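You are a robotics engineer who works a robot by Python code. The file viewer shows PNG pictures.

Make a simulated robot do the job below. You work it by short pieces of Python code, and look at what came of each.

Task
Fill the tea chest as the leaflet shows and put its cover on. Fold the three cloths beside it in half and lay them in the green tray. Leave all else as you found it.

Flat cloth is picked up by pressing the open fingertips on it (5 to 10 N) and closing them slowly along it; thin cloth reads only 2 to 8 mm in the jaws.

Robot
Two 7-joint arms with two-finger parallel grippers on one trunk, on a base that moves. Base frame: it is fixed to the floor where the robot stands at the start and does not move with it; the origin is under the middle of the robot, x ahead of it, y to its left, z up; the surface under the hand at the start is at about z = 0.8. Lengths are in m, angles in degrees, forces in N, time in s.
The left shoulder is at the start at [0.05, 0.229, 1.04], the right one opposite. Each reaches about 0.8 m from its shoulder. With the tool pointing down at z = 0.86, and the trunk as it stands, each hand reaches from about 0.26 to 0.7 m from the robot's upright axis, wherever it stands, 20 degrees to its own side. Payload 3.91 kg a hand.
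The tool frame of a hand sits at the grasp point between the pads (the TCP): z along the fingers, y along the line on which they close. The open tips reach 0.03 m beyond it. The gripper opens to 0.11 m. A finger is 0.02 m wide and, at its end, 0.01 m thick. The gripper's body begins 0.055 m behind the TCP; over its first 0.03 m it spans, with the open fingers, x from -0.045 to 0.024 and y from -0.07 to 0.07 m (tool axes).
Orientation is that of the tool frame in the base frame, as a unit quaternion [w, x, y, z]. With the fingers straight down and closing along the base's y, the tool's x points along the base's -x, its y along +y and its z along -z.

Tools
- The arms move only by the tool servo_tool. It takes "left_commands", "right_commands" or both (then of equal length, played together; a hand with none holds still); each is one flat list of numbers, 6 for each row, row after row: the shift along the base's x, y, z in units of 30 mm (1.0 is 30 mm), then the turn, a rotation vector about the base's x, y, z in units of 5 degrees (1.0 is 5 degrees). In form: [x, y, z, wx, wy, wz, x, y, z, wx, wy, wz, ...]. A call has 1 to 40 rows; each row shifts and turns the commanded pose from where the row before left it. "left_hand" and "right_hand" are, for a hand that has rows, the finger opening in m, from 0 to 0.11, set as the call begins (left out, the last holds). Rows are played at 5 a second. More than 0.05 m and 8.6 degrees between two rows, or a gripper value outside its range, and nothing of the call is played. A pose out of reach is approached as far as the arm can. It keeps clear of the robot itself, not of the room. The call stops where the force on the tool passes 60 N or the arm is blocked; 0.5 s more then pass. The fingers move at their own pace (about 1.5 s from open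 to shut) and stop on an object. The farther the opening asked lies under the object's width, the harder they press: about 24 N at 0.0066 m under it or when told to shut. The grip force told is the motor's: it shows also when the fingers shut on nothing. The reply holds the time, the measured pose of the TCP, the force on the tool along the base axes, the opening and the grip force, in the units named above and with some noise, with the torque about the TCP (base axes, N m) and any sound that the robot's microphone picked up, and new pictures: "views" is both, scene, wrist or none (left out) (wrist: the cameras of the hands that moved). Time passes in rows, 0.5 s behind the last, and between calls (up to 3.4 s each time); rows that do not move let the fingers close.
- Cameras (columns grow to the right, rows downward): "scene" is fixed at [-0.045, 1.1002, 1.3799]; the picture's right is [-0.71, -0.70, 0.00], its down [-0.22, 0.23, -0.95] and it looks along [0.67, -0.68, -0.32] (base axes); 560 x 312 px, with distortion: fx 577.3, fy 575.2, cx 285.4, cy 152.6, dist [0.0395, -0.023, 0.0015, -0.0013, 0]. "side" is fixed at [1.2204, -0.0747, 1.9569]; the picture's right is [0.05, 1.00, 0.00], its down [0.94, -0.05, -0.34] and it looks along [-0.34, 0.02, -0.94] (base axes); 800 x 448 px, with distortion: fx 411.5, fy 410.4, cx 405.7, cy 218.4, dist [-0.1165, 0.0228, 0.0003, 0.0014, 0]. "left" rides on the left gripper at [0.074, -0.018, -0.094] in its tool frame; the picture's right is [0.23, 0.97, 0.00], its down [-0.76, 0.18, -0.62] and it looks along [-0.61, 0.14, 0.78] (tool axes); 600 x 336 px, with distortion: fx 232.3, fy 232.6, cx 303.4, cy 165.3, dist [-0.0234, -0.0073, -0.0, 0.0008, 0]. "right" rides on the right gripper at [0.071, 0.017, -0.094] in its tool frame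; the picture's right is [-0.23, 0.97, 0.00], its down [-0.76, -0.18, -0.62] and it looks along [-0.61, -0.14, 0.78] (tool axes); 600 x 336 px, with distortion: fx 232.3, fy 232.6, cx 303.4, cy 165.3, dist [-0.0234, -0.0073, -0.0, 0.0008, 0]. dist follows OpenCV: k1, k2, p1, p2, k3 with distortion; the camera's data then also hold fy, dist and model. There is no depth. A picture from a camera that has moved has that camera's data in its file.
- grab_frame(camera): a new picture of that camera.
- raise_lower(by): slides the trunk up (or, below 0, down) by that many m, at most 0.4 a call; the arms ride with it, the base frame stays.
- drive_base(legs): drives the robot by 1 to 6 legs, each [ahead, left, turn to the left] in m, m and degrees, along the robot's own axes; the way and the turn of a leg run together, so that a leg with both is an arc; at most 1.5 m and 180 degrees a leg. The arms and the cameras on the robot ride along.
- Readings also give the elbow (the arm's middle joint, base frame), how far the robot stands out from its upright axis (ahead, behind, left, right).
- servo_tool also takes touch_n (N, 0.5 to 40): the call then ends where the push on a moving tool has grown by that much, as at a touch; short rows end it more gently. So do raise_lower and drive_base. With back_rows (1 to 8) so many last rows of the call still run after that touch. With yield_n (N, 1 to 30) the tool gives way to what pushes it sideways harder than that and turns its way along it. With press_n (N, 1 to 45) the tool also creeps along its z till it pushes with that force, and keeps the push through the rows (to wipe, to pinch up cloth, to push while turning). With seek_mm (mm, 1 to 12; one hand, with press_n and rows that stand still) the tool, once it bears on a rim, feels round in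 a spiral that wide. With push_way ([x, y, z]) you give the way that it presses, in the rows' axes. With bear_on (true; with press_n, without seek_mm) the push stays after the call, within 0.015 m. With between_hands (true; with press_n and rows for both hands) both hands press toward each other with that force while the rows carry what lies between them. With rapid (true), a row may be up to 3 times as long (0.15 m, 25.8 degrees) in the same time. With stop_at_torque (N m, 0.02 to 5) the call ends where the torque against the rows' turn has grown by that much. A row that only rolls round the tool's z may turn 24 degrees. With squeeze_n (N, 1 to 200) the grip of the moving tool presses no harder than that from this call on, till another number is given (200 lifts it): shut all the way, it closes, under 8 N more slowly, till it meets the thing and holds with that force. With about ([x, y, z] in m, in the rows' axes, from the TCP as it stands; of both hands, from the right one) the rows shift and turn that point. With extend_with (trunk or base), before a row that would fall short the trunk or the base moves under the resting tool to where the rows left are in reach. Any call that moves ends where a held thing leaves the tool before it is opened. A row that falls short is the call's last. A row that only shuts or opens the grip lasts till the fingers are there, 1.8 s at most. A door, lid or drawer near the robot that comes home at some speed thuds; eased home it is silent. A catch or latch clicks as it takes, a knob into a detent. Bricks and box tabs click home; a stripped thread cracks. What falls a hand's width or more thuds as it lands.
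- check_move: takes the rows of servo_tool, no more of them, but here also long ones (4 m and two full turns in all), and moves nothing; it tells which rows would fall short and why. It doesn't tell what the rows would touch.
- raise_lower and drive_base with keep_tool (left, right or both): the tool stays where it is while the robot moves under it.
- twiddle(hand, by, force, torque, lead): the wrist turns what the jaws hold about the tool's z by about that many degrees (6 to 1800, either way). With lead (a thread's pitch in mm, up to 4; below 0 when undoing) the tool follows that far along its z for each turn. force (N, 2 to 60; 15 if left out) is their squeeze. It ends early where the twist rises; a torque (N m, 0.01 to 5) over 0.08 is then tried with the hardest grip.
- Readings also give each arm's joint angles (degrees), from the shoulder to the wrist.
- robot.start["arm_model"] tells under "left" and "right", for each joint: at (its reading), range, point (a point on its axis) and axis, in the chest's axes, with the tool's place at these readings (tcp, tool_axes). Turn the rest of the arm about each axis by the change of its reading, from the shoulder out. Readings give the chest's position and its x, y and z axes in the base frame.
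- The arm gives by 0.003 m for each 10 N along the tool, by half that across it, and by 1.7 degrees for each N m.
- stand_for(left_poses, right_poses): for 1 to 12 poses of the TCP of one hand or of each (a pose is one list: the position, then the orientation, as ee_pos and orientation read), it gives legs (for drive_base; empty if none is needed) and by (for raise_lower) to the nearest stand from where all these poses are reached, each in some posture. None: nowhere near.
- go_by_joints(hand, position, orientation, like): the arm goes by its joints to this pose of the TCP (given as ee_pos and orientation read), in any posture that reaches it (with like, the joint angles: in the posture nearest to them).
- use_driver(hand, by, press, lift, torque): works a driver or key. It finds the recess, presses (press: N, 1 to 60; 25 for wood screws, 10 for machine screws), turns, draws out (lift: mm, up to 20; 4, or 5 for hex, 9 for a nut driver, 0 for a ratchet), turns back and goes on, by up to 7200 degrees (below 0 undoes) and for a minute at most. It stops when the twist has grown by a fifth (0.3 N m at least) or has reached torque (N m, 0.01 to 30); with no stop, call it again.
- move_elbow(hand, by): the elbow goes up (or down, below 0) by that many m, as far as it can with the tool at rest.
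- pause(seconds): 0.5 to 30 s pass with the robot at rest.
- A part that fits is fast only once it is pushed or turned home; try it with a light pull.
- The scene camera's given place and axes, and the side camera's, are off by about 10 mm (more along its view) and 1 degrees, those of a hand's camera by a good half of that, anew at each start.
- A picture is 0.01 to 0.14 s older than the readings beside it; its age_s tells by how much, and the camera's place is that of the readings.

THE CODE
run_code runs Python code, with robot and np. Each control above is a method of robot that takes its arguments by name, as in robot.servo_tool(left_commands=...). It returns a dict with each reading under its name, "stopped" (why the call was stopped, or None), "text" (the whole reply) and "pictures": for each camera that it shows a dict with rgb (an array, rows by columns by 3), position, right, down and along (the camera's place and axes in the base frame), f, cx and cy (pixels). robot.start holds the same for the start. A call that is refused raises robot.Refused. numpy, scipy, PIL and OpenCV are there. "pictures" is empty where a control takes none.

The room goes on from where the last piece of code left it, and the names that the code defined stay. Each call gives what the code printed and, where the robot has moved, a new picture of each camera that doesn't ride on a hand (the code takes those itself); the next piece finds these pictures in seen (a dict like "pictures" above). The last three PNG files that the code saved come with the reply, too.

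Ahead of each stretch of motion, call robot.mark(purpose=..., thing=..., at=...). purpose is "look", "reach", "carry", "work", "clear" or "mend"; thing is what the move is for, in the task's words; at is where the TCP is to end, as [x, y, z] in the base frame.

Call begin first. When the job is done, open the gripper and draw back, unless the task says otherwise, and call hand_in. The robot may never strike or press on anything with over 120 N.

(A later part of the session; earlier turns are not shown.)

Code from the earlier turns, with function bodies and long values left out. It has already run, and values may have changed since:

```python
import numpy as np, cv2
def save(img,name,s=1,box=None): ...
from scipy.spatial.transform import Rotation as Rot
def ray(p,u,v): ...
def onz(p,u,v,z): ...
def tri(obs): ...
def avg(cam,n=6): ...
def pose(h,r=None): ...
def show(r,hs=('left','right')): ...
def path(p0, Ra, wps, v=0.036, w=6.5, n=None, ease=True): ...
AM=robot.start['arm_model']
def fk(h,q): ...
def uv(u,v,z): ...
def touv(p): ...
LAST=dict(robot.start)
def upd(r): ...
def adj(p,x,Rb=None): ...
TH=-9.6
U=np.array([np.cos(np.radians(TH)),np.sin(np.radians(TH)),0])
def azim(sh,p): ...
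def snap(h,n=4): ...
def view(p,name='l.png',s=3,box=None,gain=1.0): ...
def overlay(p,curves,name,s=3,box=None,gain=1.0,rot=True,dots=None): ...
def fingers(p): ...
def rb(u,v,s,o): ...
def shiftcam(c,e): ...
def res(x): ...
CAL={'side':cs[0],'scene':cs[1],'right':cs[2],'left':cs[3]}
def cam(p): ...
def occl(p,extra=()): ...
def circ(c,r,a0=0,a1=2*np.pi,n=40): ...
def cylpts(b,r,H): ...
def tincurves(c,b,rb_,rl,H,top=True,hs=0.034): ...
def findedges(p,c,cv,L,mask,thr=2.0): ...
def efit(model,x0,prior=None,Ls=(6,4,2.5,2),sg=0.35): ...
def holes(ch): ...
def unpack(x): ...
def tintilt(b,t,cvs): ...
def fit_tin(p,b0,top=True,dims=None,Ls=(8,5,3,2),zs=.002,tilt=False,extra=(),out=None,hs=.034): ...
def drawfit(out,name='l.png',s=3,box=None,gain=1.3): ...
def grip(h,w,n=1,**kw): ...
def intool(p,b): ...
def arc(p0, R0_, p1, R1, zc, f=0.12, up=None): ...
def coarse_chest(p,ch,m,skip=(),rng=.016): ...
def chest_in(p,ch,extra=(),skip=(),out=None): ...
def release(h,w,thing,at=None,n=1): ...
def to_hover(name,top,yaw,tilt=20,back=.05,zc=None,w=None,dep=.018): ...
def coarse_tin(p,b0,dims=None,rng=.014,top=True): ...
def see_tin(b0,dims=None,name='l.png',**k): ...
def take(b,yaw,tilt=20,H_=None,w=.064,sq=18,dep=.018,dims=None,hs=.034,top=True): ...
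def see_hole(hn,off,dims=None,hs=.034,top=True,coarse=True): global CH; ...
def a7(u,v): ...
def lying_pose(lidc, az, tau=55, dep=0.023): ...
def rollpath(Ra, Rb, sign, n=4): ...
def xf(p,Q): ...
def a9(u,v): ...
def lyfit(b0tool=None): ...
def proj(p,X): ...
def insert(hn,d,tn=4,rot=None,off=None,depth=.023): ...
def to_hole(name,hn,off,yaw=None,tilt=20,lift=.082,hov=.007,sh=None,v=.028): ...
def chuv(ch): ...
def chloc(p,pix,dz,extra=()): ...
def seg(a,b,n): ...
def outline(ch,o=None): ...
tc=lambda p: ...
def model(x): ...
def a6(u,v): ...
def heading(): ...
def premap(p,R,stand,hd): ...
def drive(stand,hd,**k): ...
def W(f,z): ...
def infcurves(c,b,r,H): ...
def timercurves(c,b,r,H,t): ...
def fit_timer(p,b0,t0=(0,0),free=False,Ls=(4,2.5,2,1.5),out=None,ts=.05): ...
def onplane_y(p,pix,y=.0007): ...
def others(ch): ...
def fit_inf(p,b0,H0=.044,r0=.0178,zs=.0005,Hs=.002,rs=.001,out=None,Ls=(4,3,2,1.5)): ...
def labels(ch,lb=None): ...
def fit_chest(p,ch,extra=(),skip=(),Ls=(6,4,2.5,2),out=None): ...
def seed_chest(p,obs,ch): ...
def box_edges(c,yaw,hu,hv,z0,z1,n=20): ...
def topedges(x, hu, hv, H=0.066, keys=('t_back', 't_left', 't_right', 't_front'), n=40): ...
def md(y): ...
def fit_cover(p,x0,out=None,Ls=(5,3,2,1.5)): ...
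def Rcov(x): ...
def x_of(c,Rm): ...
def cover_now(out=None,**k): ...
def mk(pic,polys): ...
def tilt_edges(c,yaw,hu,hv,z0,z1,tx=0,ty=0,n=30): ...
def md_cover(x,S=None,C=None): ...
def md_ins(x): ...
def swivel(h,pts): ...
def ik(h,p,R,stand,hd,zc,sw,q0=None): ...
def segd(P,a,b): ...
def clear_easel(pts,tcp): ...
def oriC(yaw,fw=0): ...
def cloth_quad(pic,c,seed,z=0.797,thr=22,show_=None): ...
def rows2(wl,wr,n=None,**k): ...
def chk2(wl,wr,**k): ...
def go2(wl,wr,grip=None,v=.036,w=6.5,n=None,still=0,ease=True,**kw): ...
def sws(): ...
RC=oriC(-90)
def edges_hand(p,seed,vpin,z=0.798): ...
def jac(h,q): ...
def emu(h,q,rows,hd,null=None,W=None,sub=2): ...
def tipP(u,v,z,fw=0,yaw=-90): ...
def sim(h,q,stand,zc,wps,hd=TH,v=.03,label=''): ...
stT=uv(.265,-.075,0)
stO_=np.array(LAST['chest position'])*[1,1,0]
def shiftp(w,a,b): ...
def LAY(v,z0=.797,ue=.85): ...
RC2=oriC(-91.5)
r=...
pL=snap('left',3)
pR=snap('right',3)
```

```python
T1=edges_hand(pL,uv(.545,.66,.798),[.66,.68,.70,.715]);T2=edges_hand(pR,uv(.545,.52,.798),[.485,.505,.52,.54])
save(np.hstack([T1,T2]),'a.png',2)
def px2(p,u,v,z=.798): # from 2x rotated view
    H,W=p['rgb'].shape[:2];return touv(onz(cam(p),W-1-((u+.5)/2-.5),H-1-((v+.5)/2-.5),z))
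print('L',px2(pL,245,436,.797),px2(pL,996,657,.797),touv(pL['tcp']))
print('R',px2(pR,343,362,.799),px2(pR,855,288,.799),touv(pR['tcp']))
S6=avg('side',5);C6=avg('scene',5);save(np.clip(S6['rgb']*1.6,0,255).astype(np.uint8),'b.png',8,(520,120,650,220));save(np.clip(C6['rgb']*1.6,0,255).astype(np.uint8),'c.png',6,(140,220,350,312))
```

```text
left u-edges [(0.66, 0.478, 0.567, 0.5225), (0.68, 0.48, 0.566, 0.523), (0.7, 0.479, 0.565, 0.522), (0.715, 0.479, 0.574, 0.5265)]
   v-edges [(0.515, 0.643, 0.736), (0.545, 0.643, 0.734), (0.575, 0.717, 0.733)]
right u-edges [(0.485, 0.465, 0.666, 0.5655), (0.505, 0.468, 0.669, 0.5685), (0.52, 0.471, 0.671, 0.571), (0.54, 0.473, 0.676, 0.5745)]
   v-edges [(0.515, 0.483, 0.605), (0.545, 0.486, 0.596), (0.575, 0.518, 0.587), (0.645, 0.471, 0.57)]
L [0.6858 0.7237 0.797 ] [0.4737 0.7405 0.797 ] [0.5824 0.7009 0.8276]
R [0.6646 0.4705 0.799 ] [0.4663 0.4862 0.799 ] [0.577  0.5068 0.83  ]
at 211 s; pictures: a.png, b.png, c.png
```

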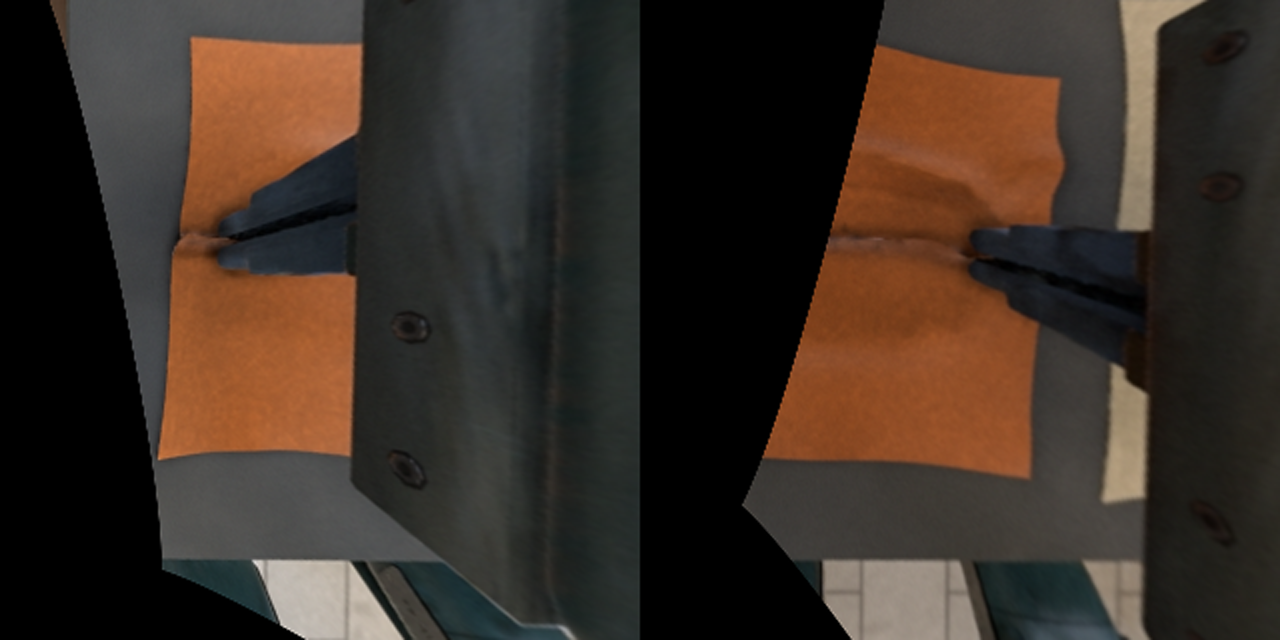

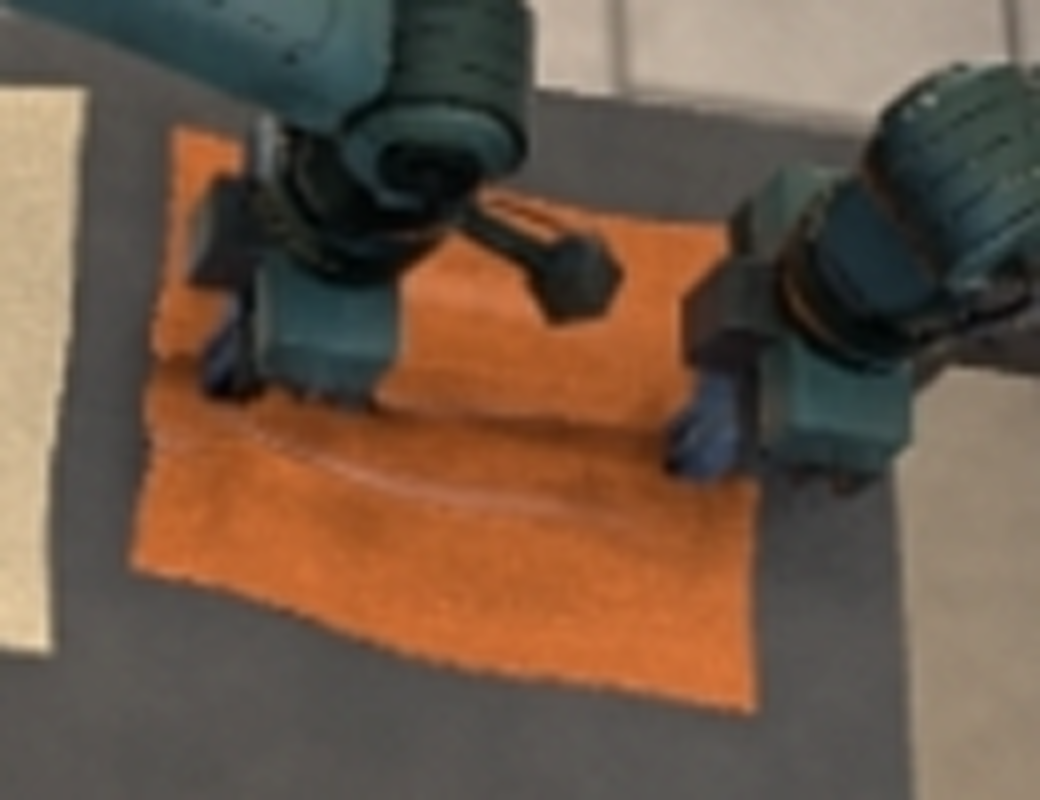

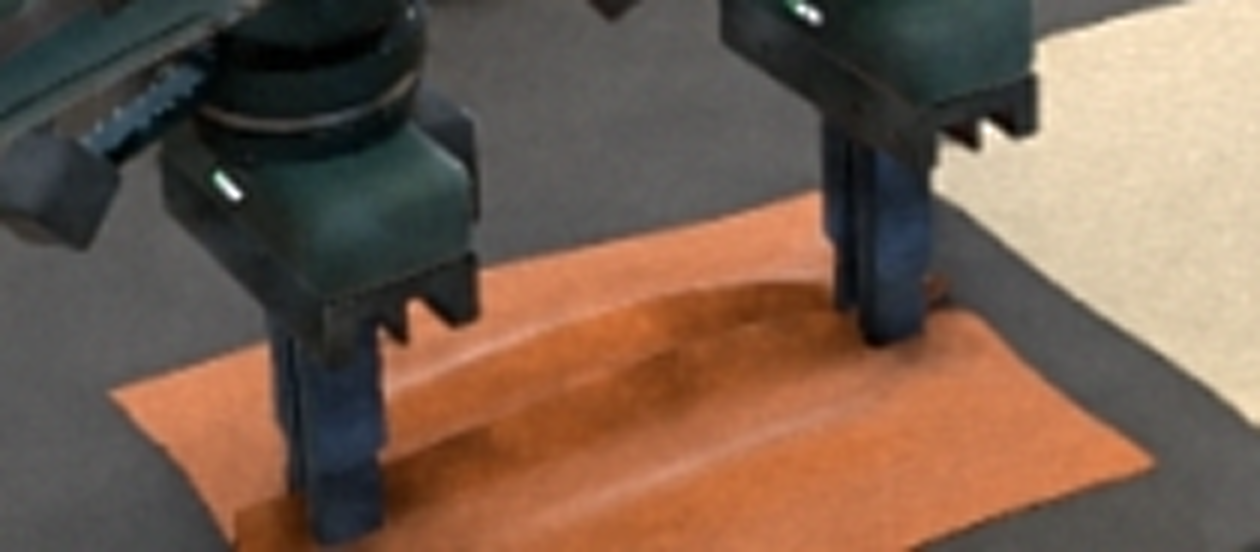

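```python
robot.mark(purpose='work',thing='orange cloth (fold in half)',at=uv(.59,.699,.98).tolist())
r=go2([(uv(.582,.6995,.87),RC2),(uv(.590,.699,.98),RC)],[(uv(.578,.5075,.872),RC2),(uv(.590,.508,.982),RC)],v=.018)
pL=snap('left',3);pR=snap('right',3);save(np.hstack([np.rot90(pL['rgb'],2),np.rot90(pR['rgb'],2)]),'l.png',1.3)
S6=avg('side',5);C6=avg('scene',5);save(np.clip(S6['rgb']*1.6,0,255).astype(np.uint8),'b.png',8,(520,110,670,220));save(np.clip(C6['rgb']*1.6,0,255).astype(np.uint8),'c.png',5,(130,160,350,312))
```

```text
t 214.1 stopped None base [0.2776, 0.4785, -9.7] chest [0.279, 0.4787, 1.2101]
  left [0.6982, 0.5912, 0.977] yaw/roll/tilt [-99.8  -0.4   0.1] F [0.1, -0.3, -0.2] T [-0.04, 0.03, 0.0] w 0.0025 g 7.8 elb [0.603, 0.8702, 1.1069] q [61.1, 45.9, -64.0, 117.2, 74.6, -102.7, -25.2]
  right [0.6657, 0.4013, 0.9789] yaw/roll/tilt [-99.7  -0.2   0. ] F [0.3, 0.1, -0.1] T [0.06, 0.03, 0.03] w 0.0027 g 7.9 elb [0.572, 0.1161, 1.1829] q [85.0, 18.6, -92.0, 103.4, -95.2, 87.7, -4.9]
  > left joints allow a turn about the tool's z of: [150.0, -200.0]
  > right joints allow a turn about the tool's z of: [180.0, -160.0]
  swivel [-18.9, -1.4]
at 216 s; pictures: scene, side, l.png, b.png, c.png
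```

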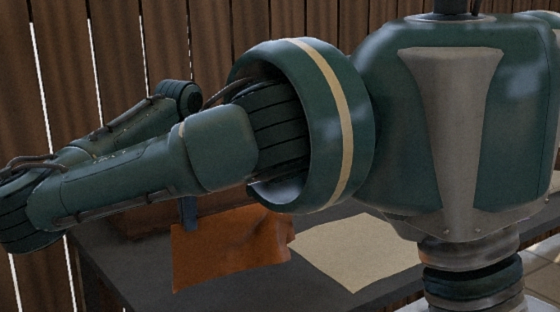

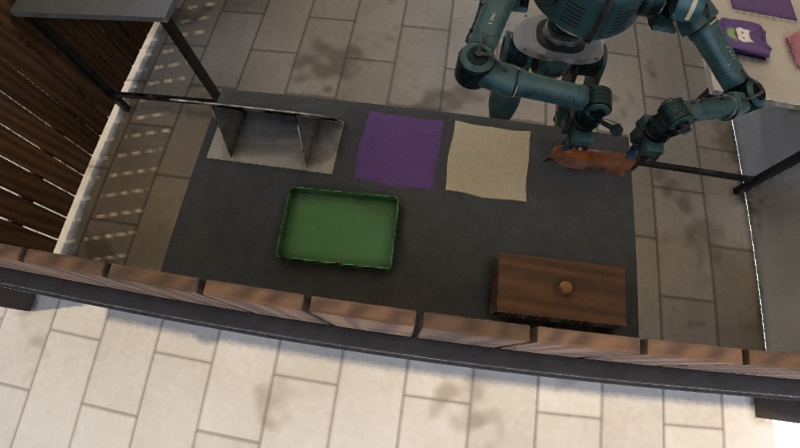

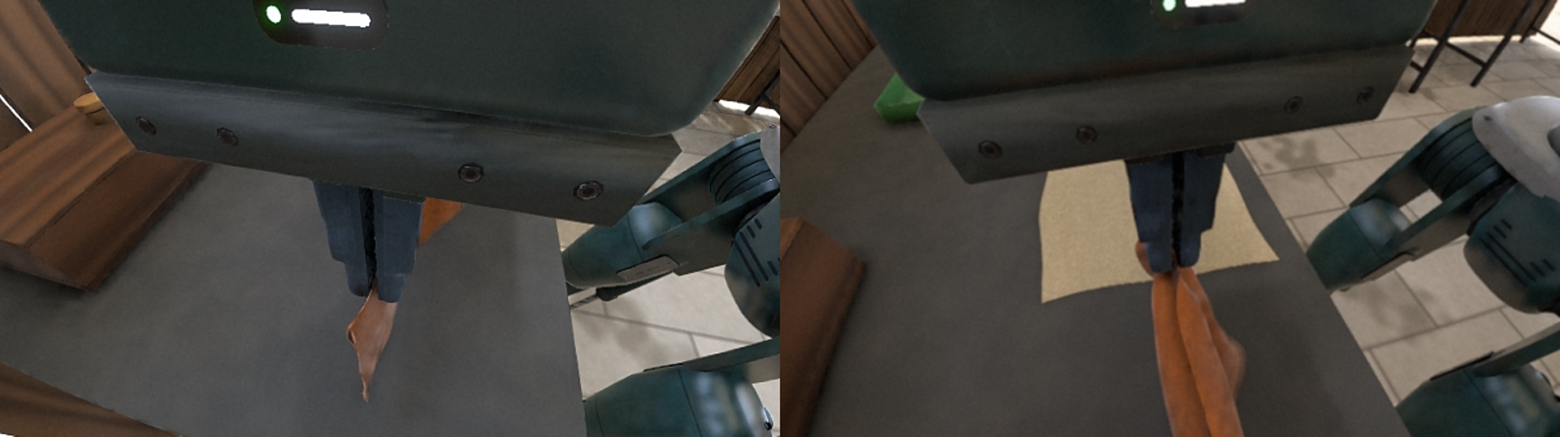

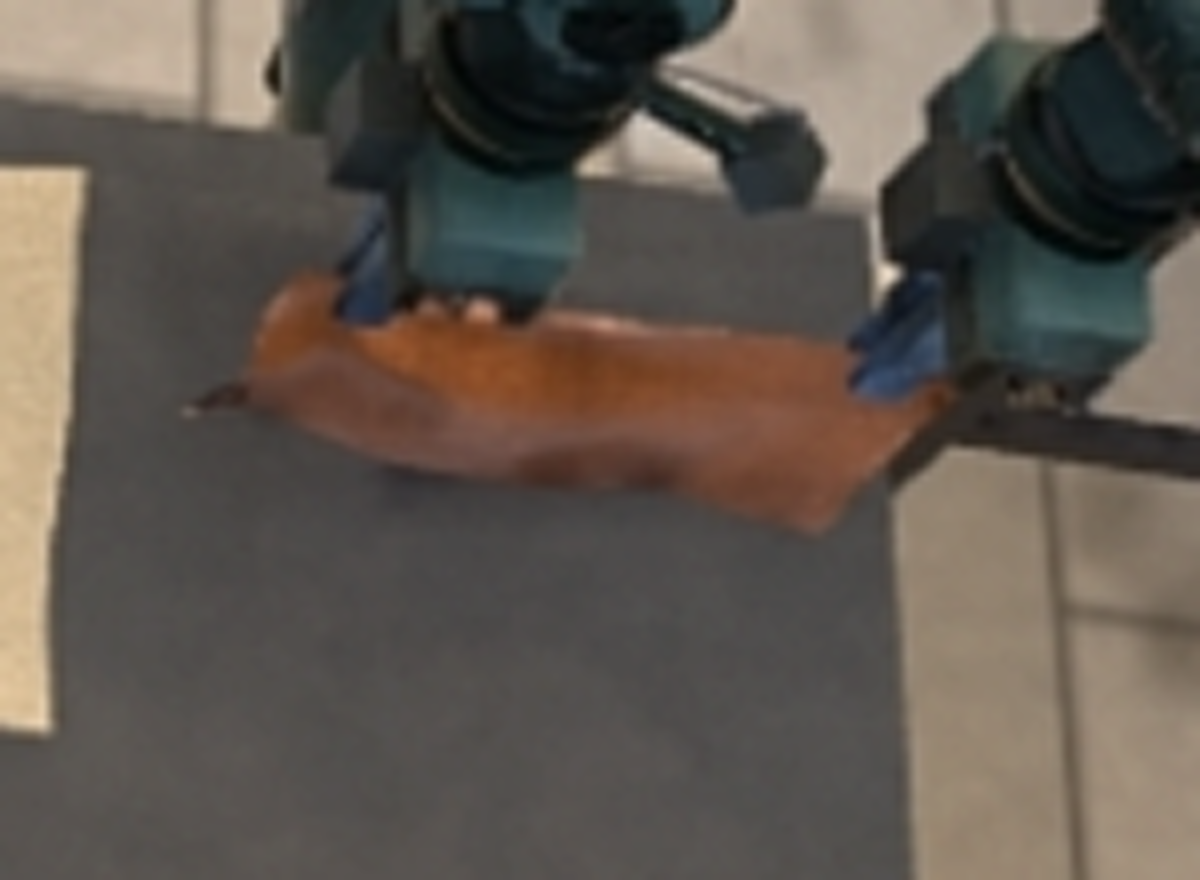

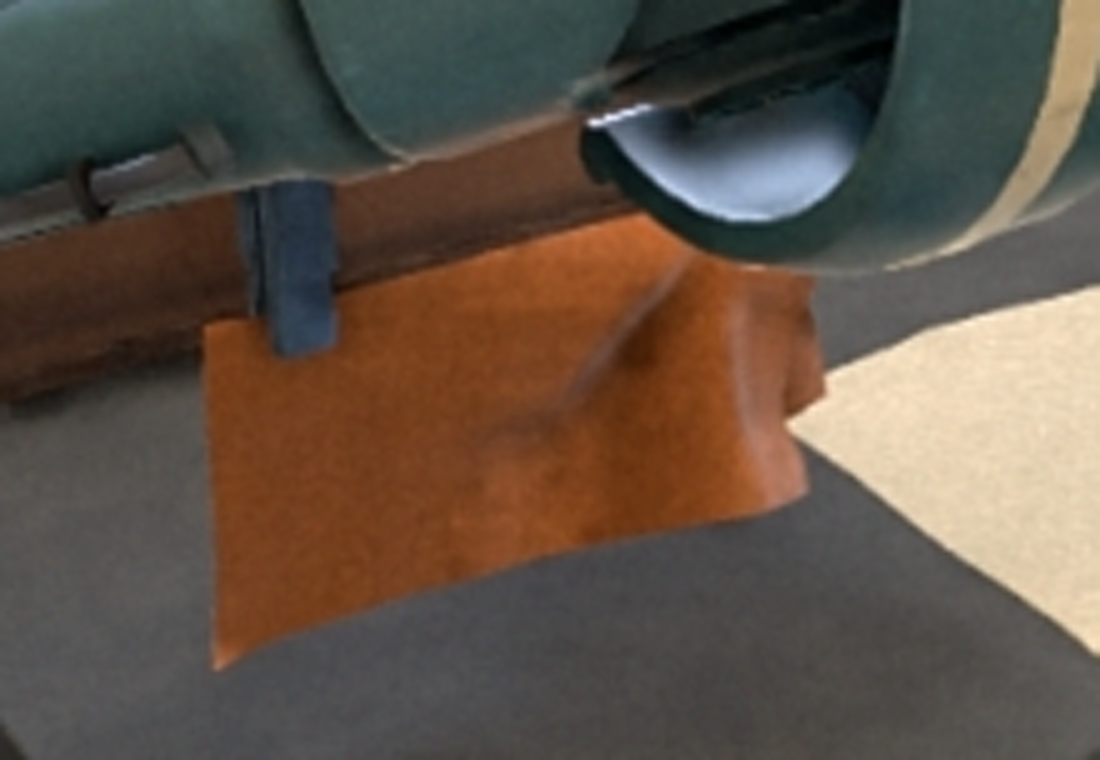

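```python
pL=snap('left',8);pR=snap('right',8);view(pR,'r.png',5,(220,150,420,336),1.5);view(pL,'l.png',5,(220,130,420,336),1.5)
cs=adj(C6,CAL['scene']);sd=adj(S6,CAL['side'])
def onu(c,x,y,u):
    d=ray(c,x,y);o=np.array(c['position']);return touv(o+d*(u-o@U)/(d@U))
for nm,(x,y) in dict(tl=(203,325),bl=(217,670),br=(805,492),br2=(826,392),tr=(815,278),tip=(305,355),bm=(560,552)).items():
    print(nm,onu(cs,130+(x+.5)/5-.5,160+(y+.5)/5-.5,.588))
for nm,(x,y) in dict(tl=(950,398),bl=(822,532),br=(183,411),br2=(245,385),tr=(290,278),bm=(600,487)).items():
    print('side',nm,onu(sd,520+(x+.5)/8-.5,110+(y+.5)/8-.5,.59))
print('corner R',touv(tri([(cs,130+826/5,160+392/5),(sd,520+183/8,110+411/8)])[0]) if False else '')
```

```text
tl [0.588  0.731  0.9625]
bl [0.588  0.7366 0.8356]
br [0.588  0.4909 0.82  ]
br2 [0.588  0.4801 0.8597]
tr [0.588  0.4846 0.9091]
tip [0.588  0.6959 0.941 ]
bm [0.588  0.6012 0.8327]
side tl [0.59   0.7326 0.9328]
side bl [0.59   0.74   0.8216]
side br [0.59   0.4743 0.8497]
side br2 [0.59   0.4899 0.875 ]
side tr [0.59   0.4802 0.9525]
side bm [0.59   0.6444 0.8335]
corner R 
at 216 s; pictures: r.png, l.png
```

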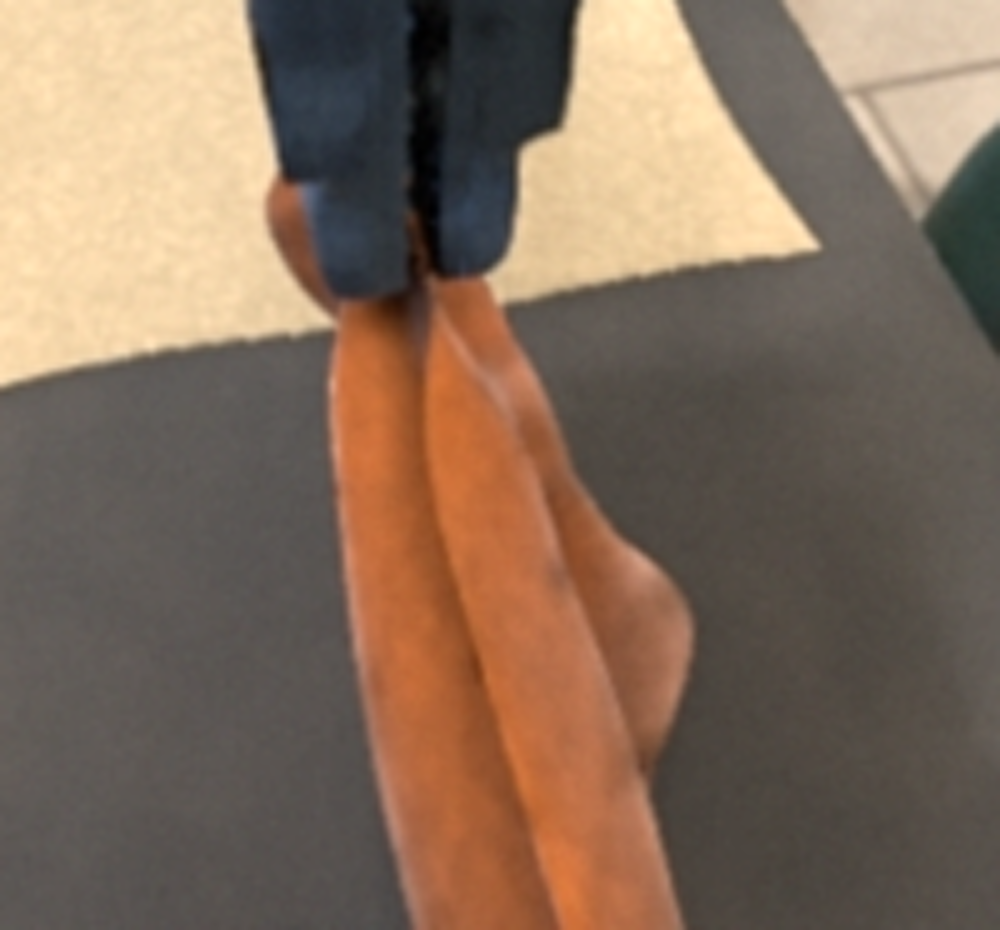

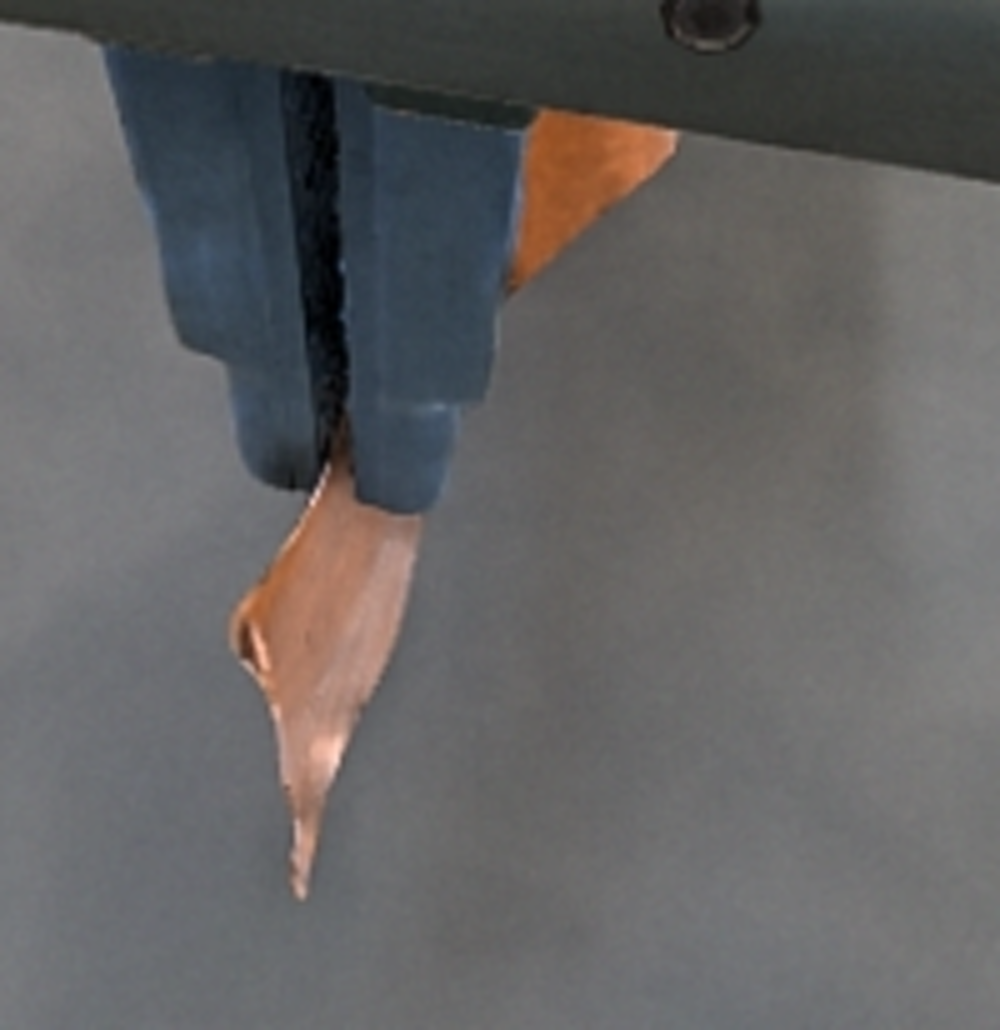

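```python
stT=uv(.265,-.085,0);stO_=np.array(LAST['chest position'])*[1,1,0]
vl,vr=-.003,-.200
dv=touv(stO_)[1]-touv(stT)[1]
wl=[tipP(.68,.675,1.005,6)]+shiftp([tipP(.95,vl,1.03,22)],stT,stO_)
wr=[tipP(.68,.675-.195,1.007,6)]+shiftp([tipP(.95,vr,1.032,22)],stT,stO_)
chk2(wl,wr,v=.025)
robot.mark(purpose='carry',thing='orange cloth',at=uv(.85,vl,.84).tolist())
r=go2(wl,wr,v=.028)
r=upd(robot.move_elbow(hand='right',by=0.085));show(r);print(sws())
print(touv(pose('left')[0]),touv(pose('right')[0]))
pL=snap('left',3);pR=snap('right',3);save(np.hstack([np.rot90(pL['rgb'],2),np.rot90(pR['rgb'],2)]),'l.png',1.3)
S6=avg('side',5);C6=avg('scene',5);save(np.clip(S6['rgb']*1.6,0,255).astype(np.uint8),'b.png',8,(500,190,660,300));save(np.clip(C6['rgb']*1.6,0,255).astype(np.uint8),'c.png',5,(100,80,320,232))
```

```text
15 every row is in reach
t 219.4 stopped None base [0.2776, 0.4785, -9.7] chest [0.279, 0.4787, 1.2097]
  left [0.9572, 0.4474, 1.0575] yaw/roll/tilt [-99.6  22.3  -0.1] F [0.0, 0.0, -0.4] T [-0.05, 0.02, -0.03] w 0.0025 g 7.9 elb [0.6739, 0.6668, 1.184] q [83.9, 7.5, -69.2, 48.8, 58.2, -83.2, -52.0]
  right [0.9242, 0.2522, 1.0599] yaw/roll/tilt [-99.4  21.8   0.1] F [0.4, 0.2, 0.0] T [0.06, 0.06, 0.03] w 0.0027 g 7.9 elb [0.5821, 0.1379, 1.2211] q [92.1, 14.2, -88.5, 52.3, -103.4, 75.7, -50.6]
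  > left joints allow a turn about the tool's z of: [120.0, -250.0]
  > right joints allow a turn about the tool's z of: [220.0, -120.0]
  swivel [-20.7, -0.9]
t 221.1 stopped None base [0.2776, 0.4785, -9.7] chest [0.279, 0.4787, 1.2098]
  left [0.9569, 0.4477, 1.057] yaw/roll/tilt [-99.7  22.2   0. ] F [0.2, -0.2, -0.4] T [-0.02, 0.03, -0.02] w 0.0025 g 7.8 elb [0.6738, 0.6668, 1.1831] q [83.8, 7.6, -69.2, 49.0, 58.2, -83.2, -51.9]
  right [0.9245, 0.2529, 1.0597] yaw/roll/tilt [-99.8  21.9   0. ] F [0.2, 0.1, 0.1] T [0.07, 0.04, 0.03] w 0.0027 g 7.9 elb [0.5769, 0.1721, 1.3049] q [110.4, 7.1, -133.3, 52.2, -61.2, 56.0, -53.0]
[-20.7, 44.6]
[0.8688 0.601  1.057 ] [0.8694 0.4035 1.0597]
at 221 s; pictures: scene, side, l.png, b.png, c.png
```

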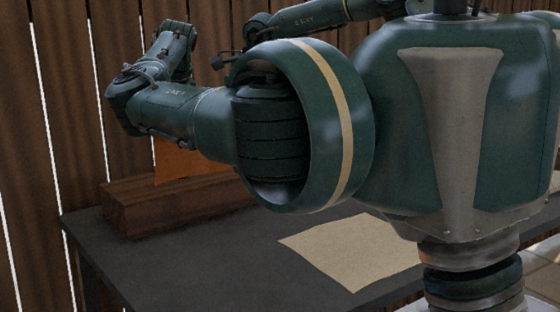

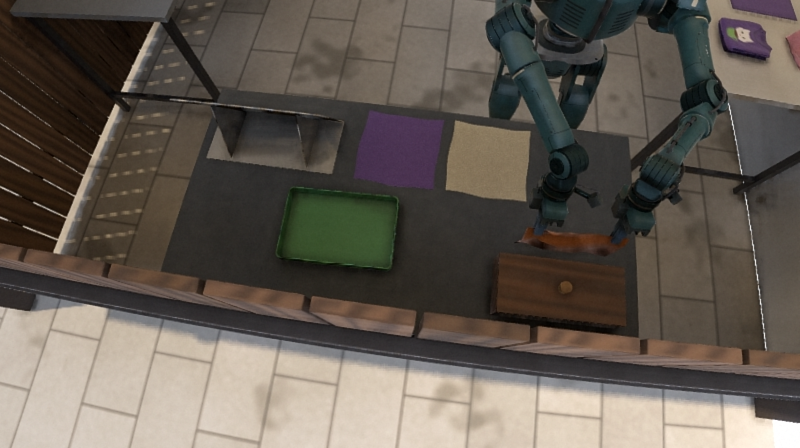

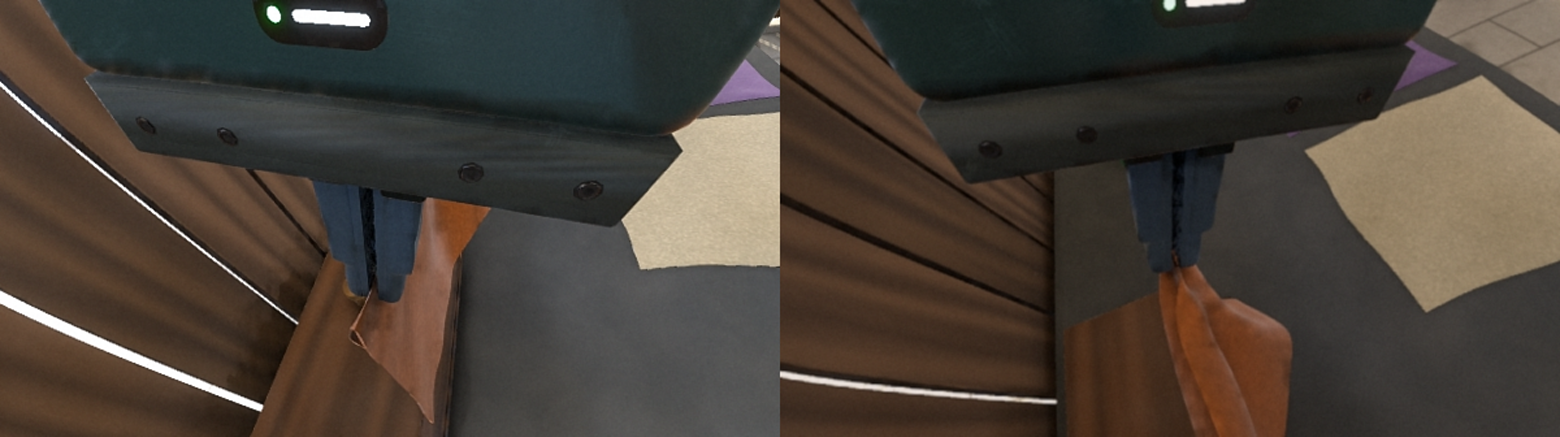

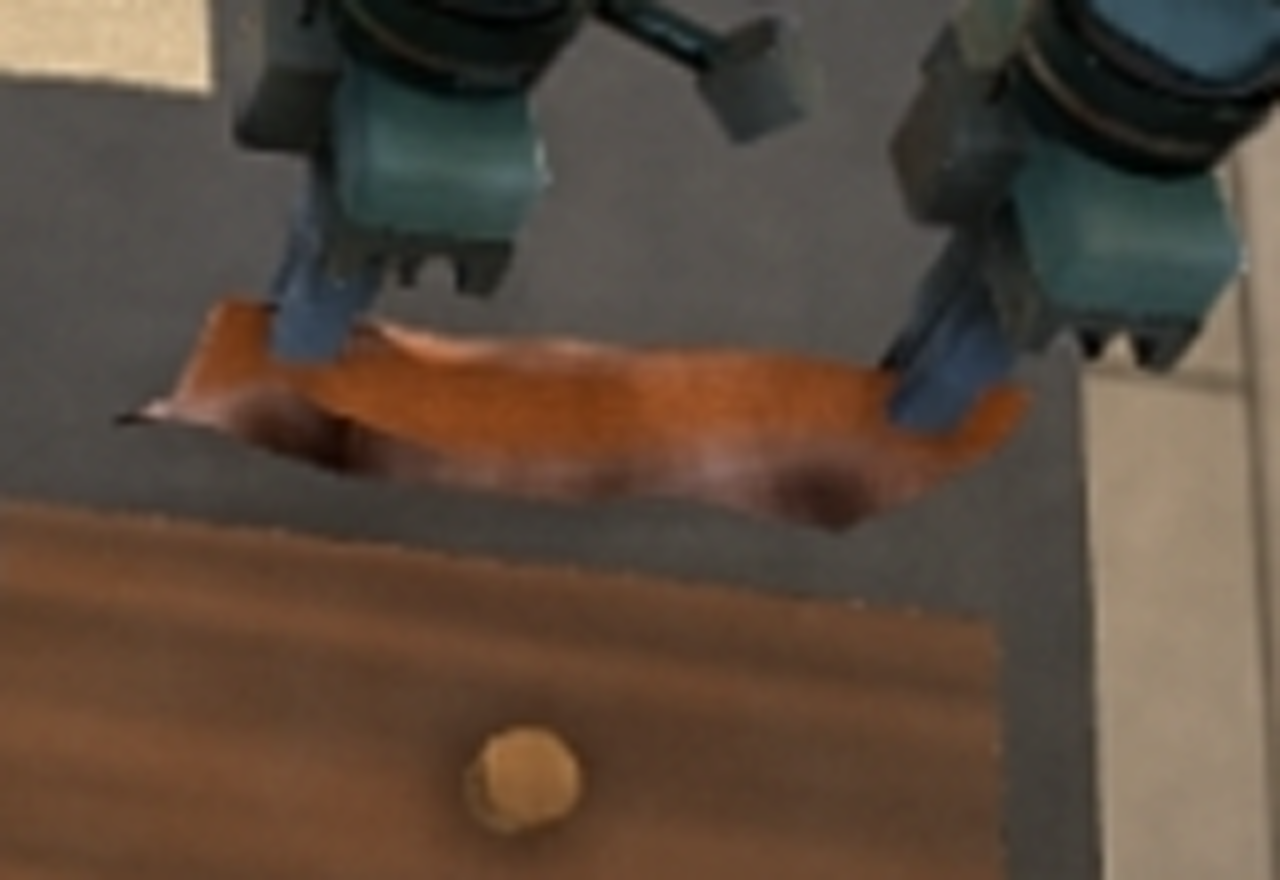

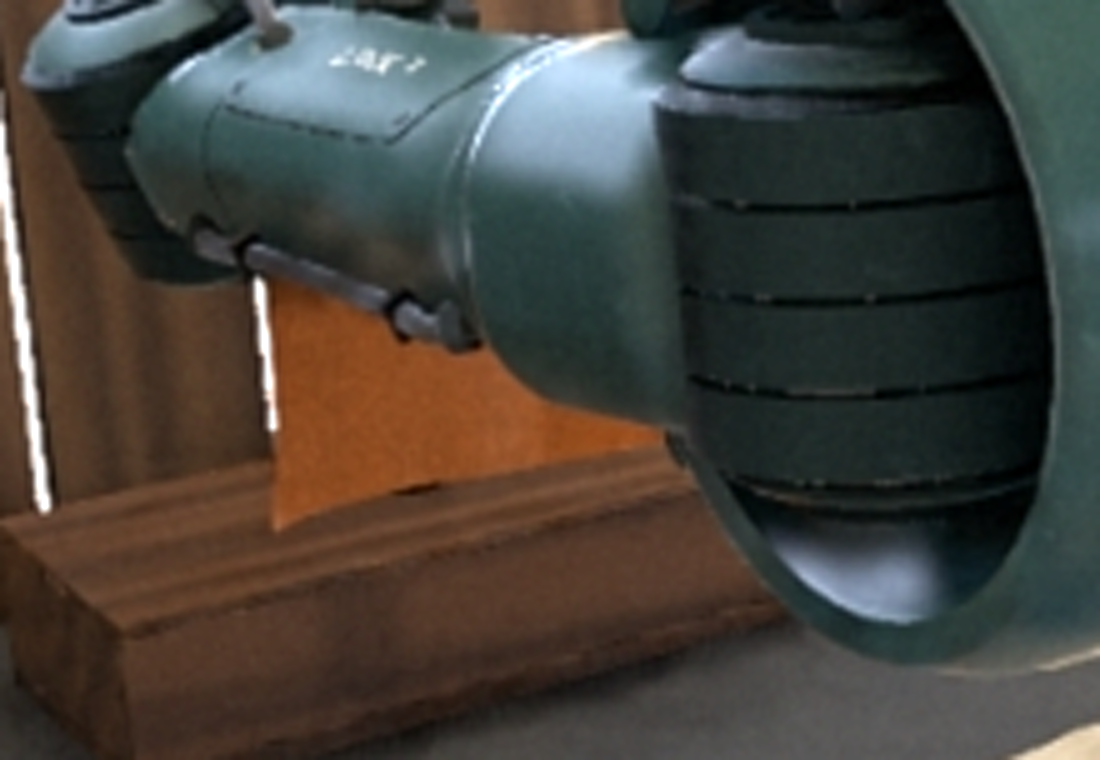

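```python
r=drive(stT,TH)
print(touv(pose('left')[0]),touv(pose('right')[0]),sws())
pL=snap('left',5);pR=snap('right',5);save(np.hstack([np.rot90(pL['rgb'],2),np.rot90(pR['rgb'],2)]),'l.png',1.3)
S6=avg('side',5);C6=avg('scene',5);save(np.clip(S6['rgb']*1.6,0,255).astype(np.uint8),'b.png',5,(190,70,450,300));save(np.clip(C6['rgb']*1.6,0,255).astype(np.uint8),'c.png',5,(300,20,560,220))
```

```text
leg [ 0.07  -0.604 -0.039]
t 227.1 stopped None base [0.2435, -0.1366, -9.6] chest [0.2461, -0.1344, 1.2098]
  left [0.9241, -0.1675, 1.0573] yaw/roll/tilt [-99.7  22.2   0. ] F [0.2, 0.1, -0.5] T [-0.06, 0.03, -0.02] w 0.0025 g 8.0 elb [0.6419, 0.0519, 1.1829] q [83.8, 7.6, -69.2, 48.9, 58.2, -83.2, -51.9]
  right [0.891, -0.3622, 1.0598] yaw/roll/tilt [-100.    21.9    0. ] F [0.1, -0.2, 0.0] T [0.1, 0.02, 0.03] w 0.0027 g 7.7 elb [0.543, -0.4419, 1.3039] q [110.3, 7.1, -133.2, 52.2, -61.4, 56.0, -53.0]
stand [ 0.2651 -0.0915  1.2098] -0.12419012082161096
[ 0.9391 -0.011   1.0573] [ 0.9389 -0.2085  1.0598] [-20.7, 44.5]
at 228 s; pictures: scene, side, l.png, b.png, c.png
```

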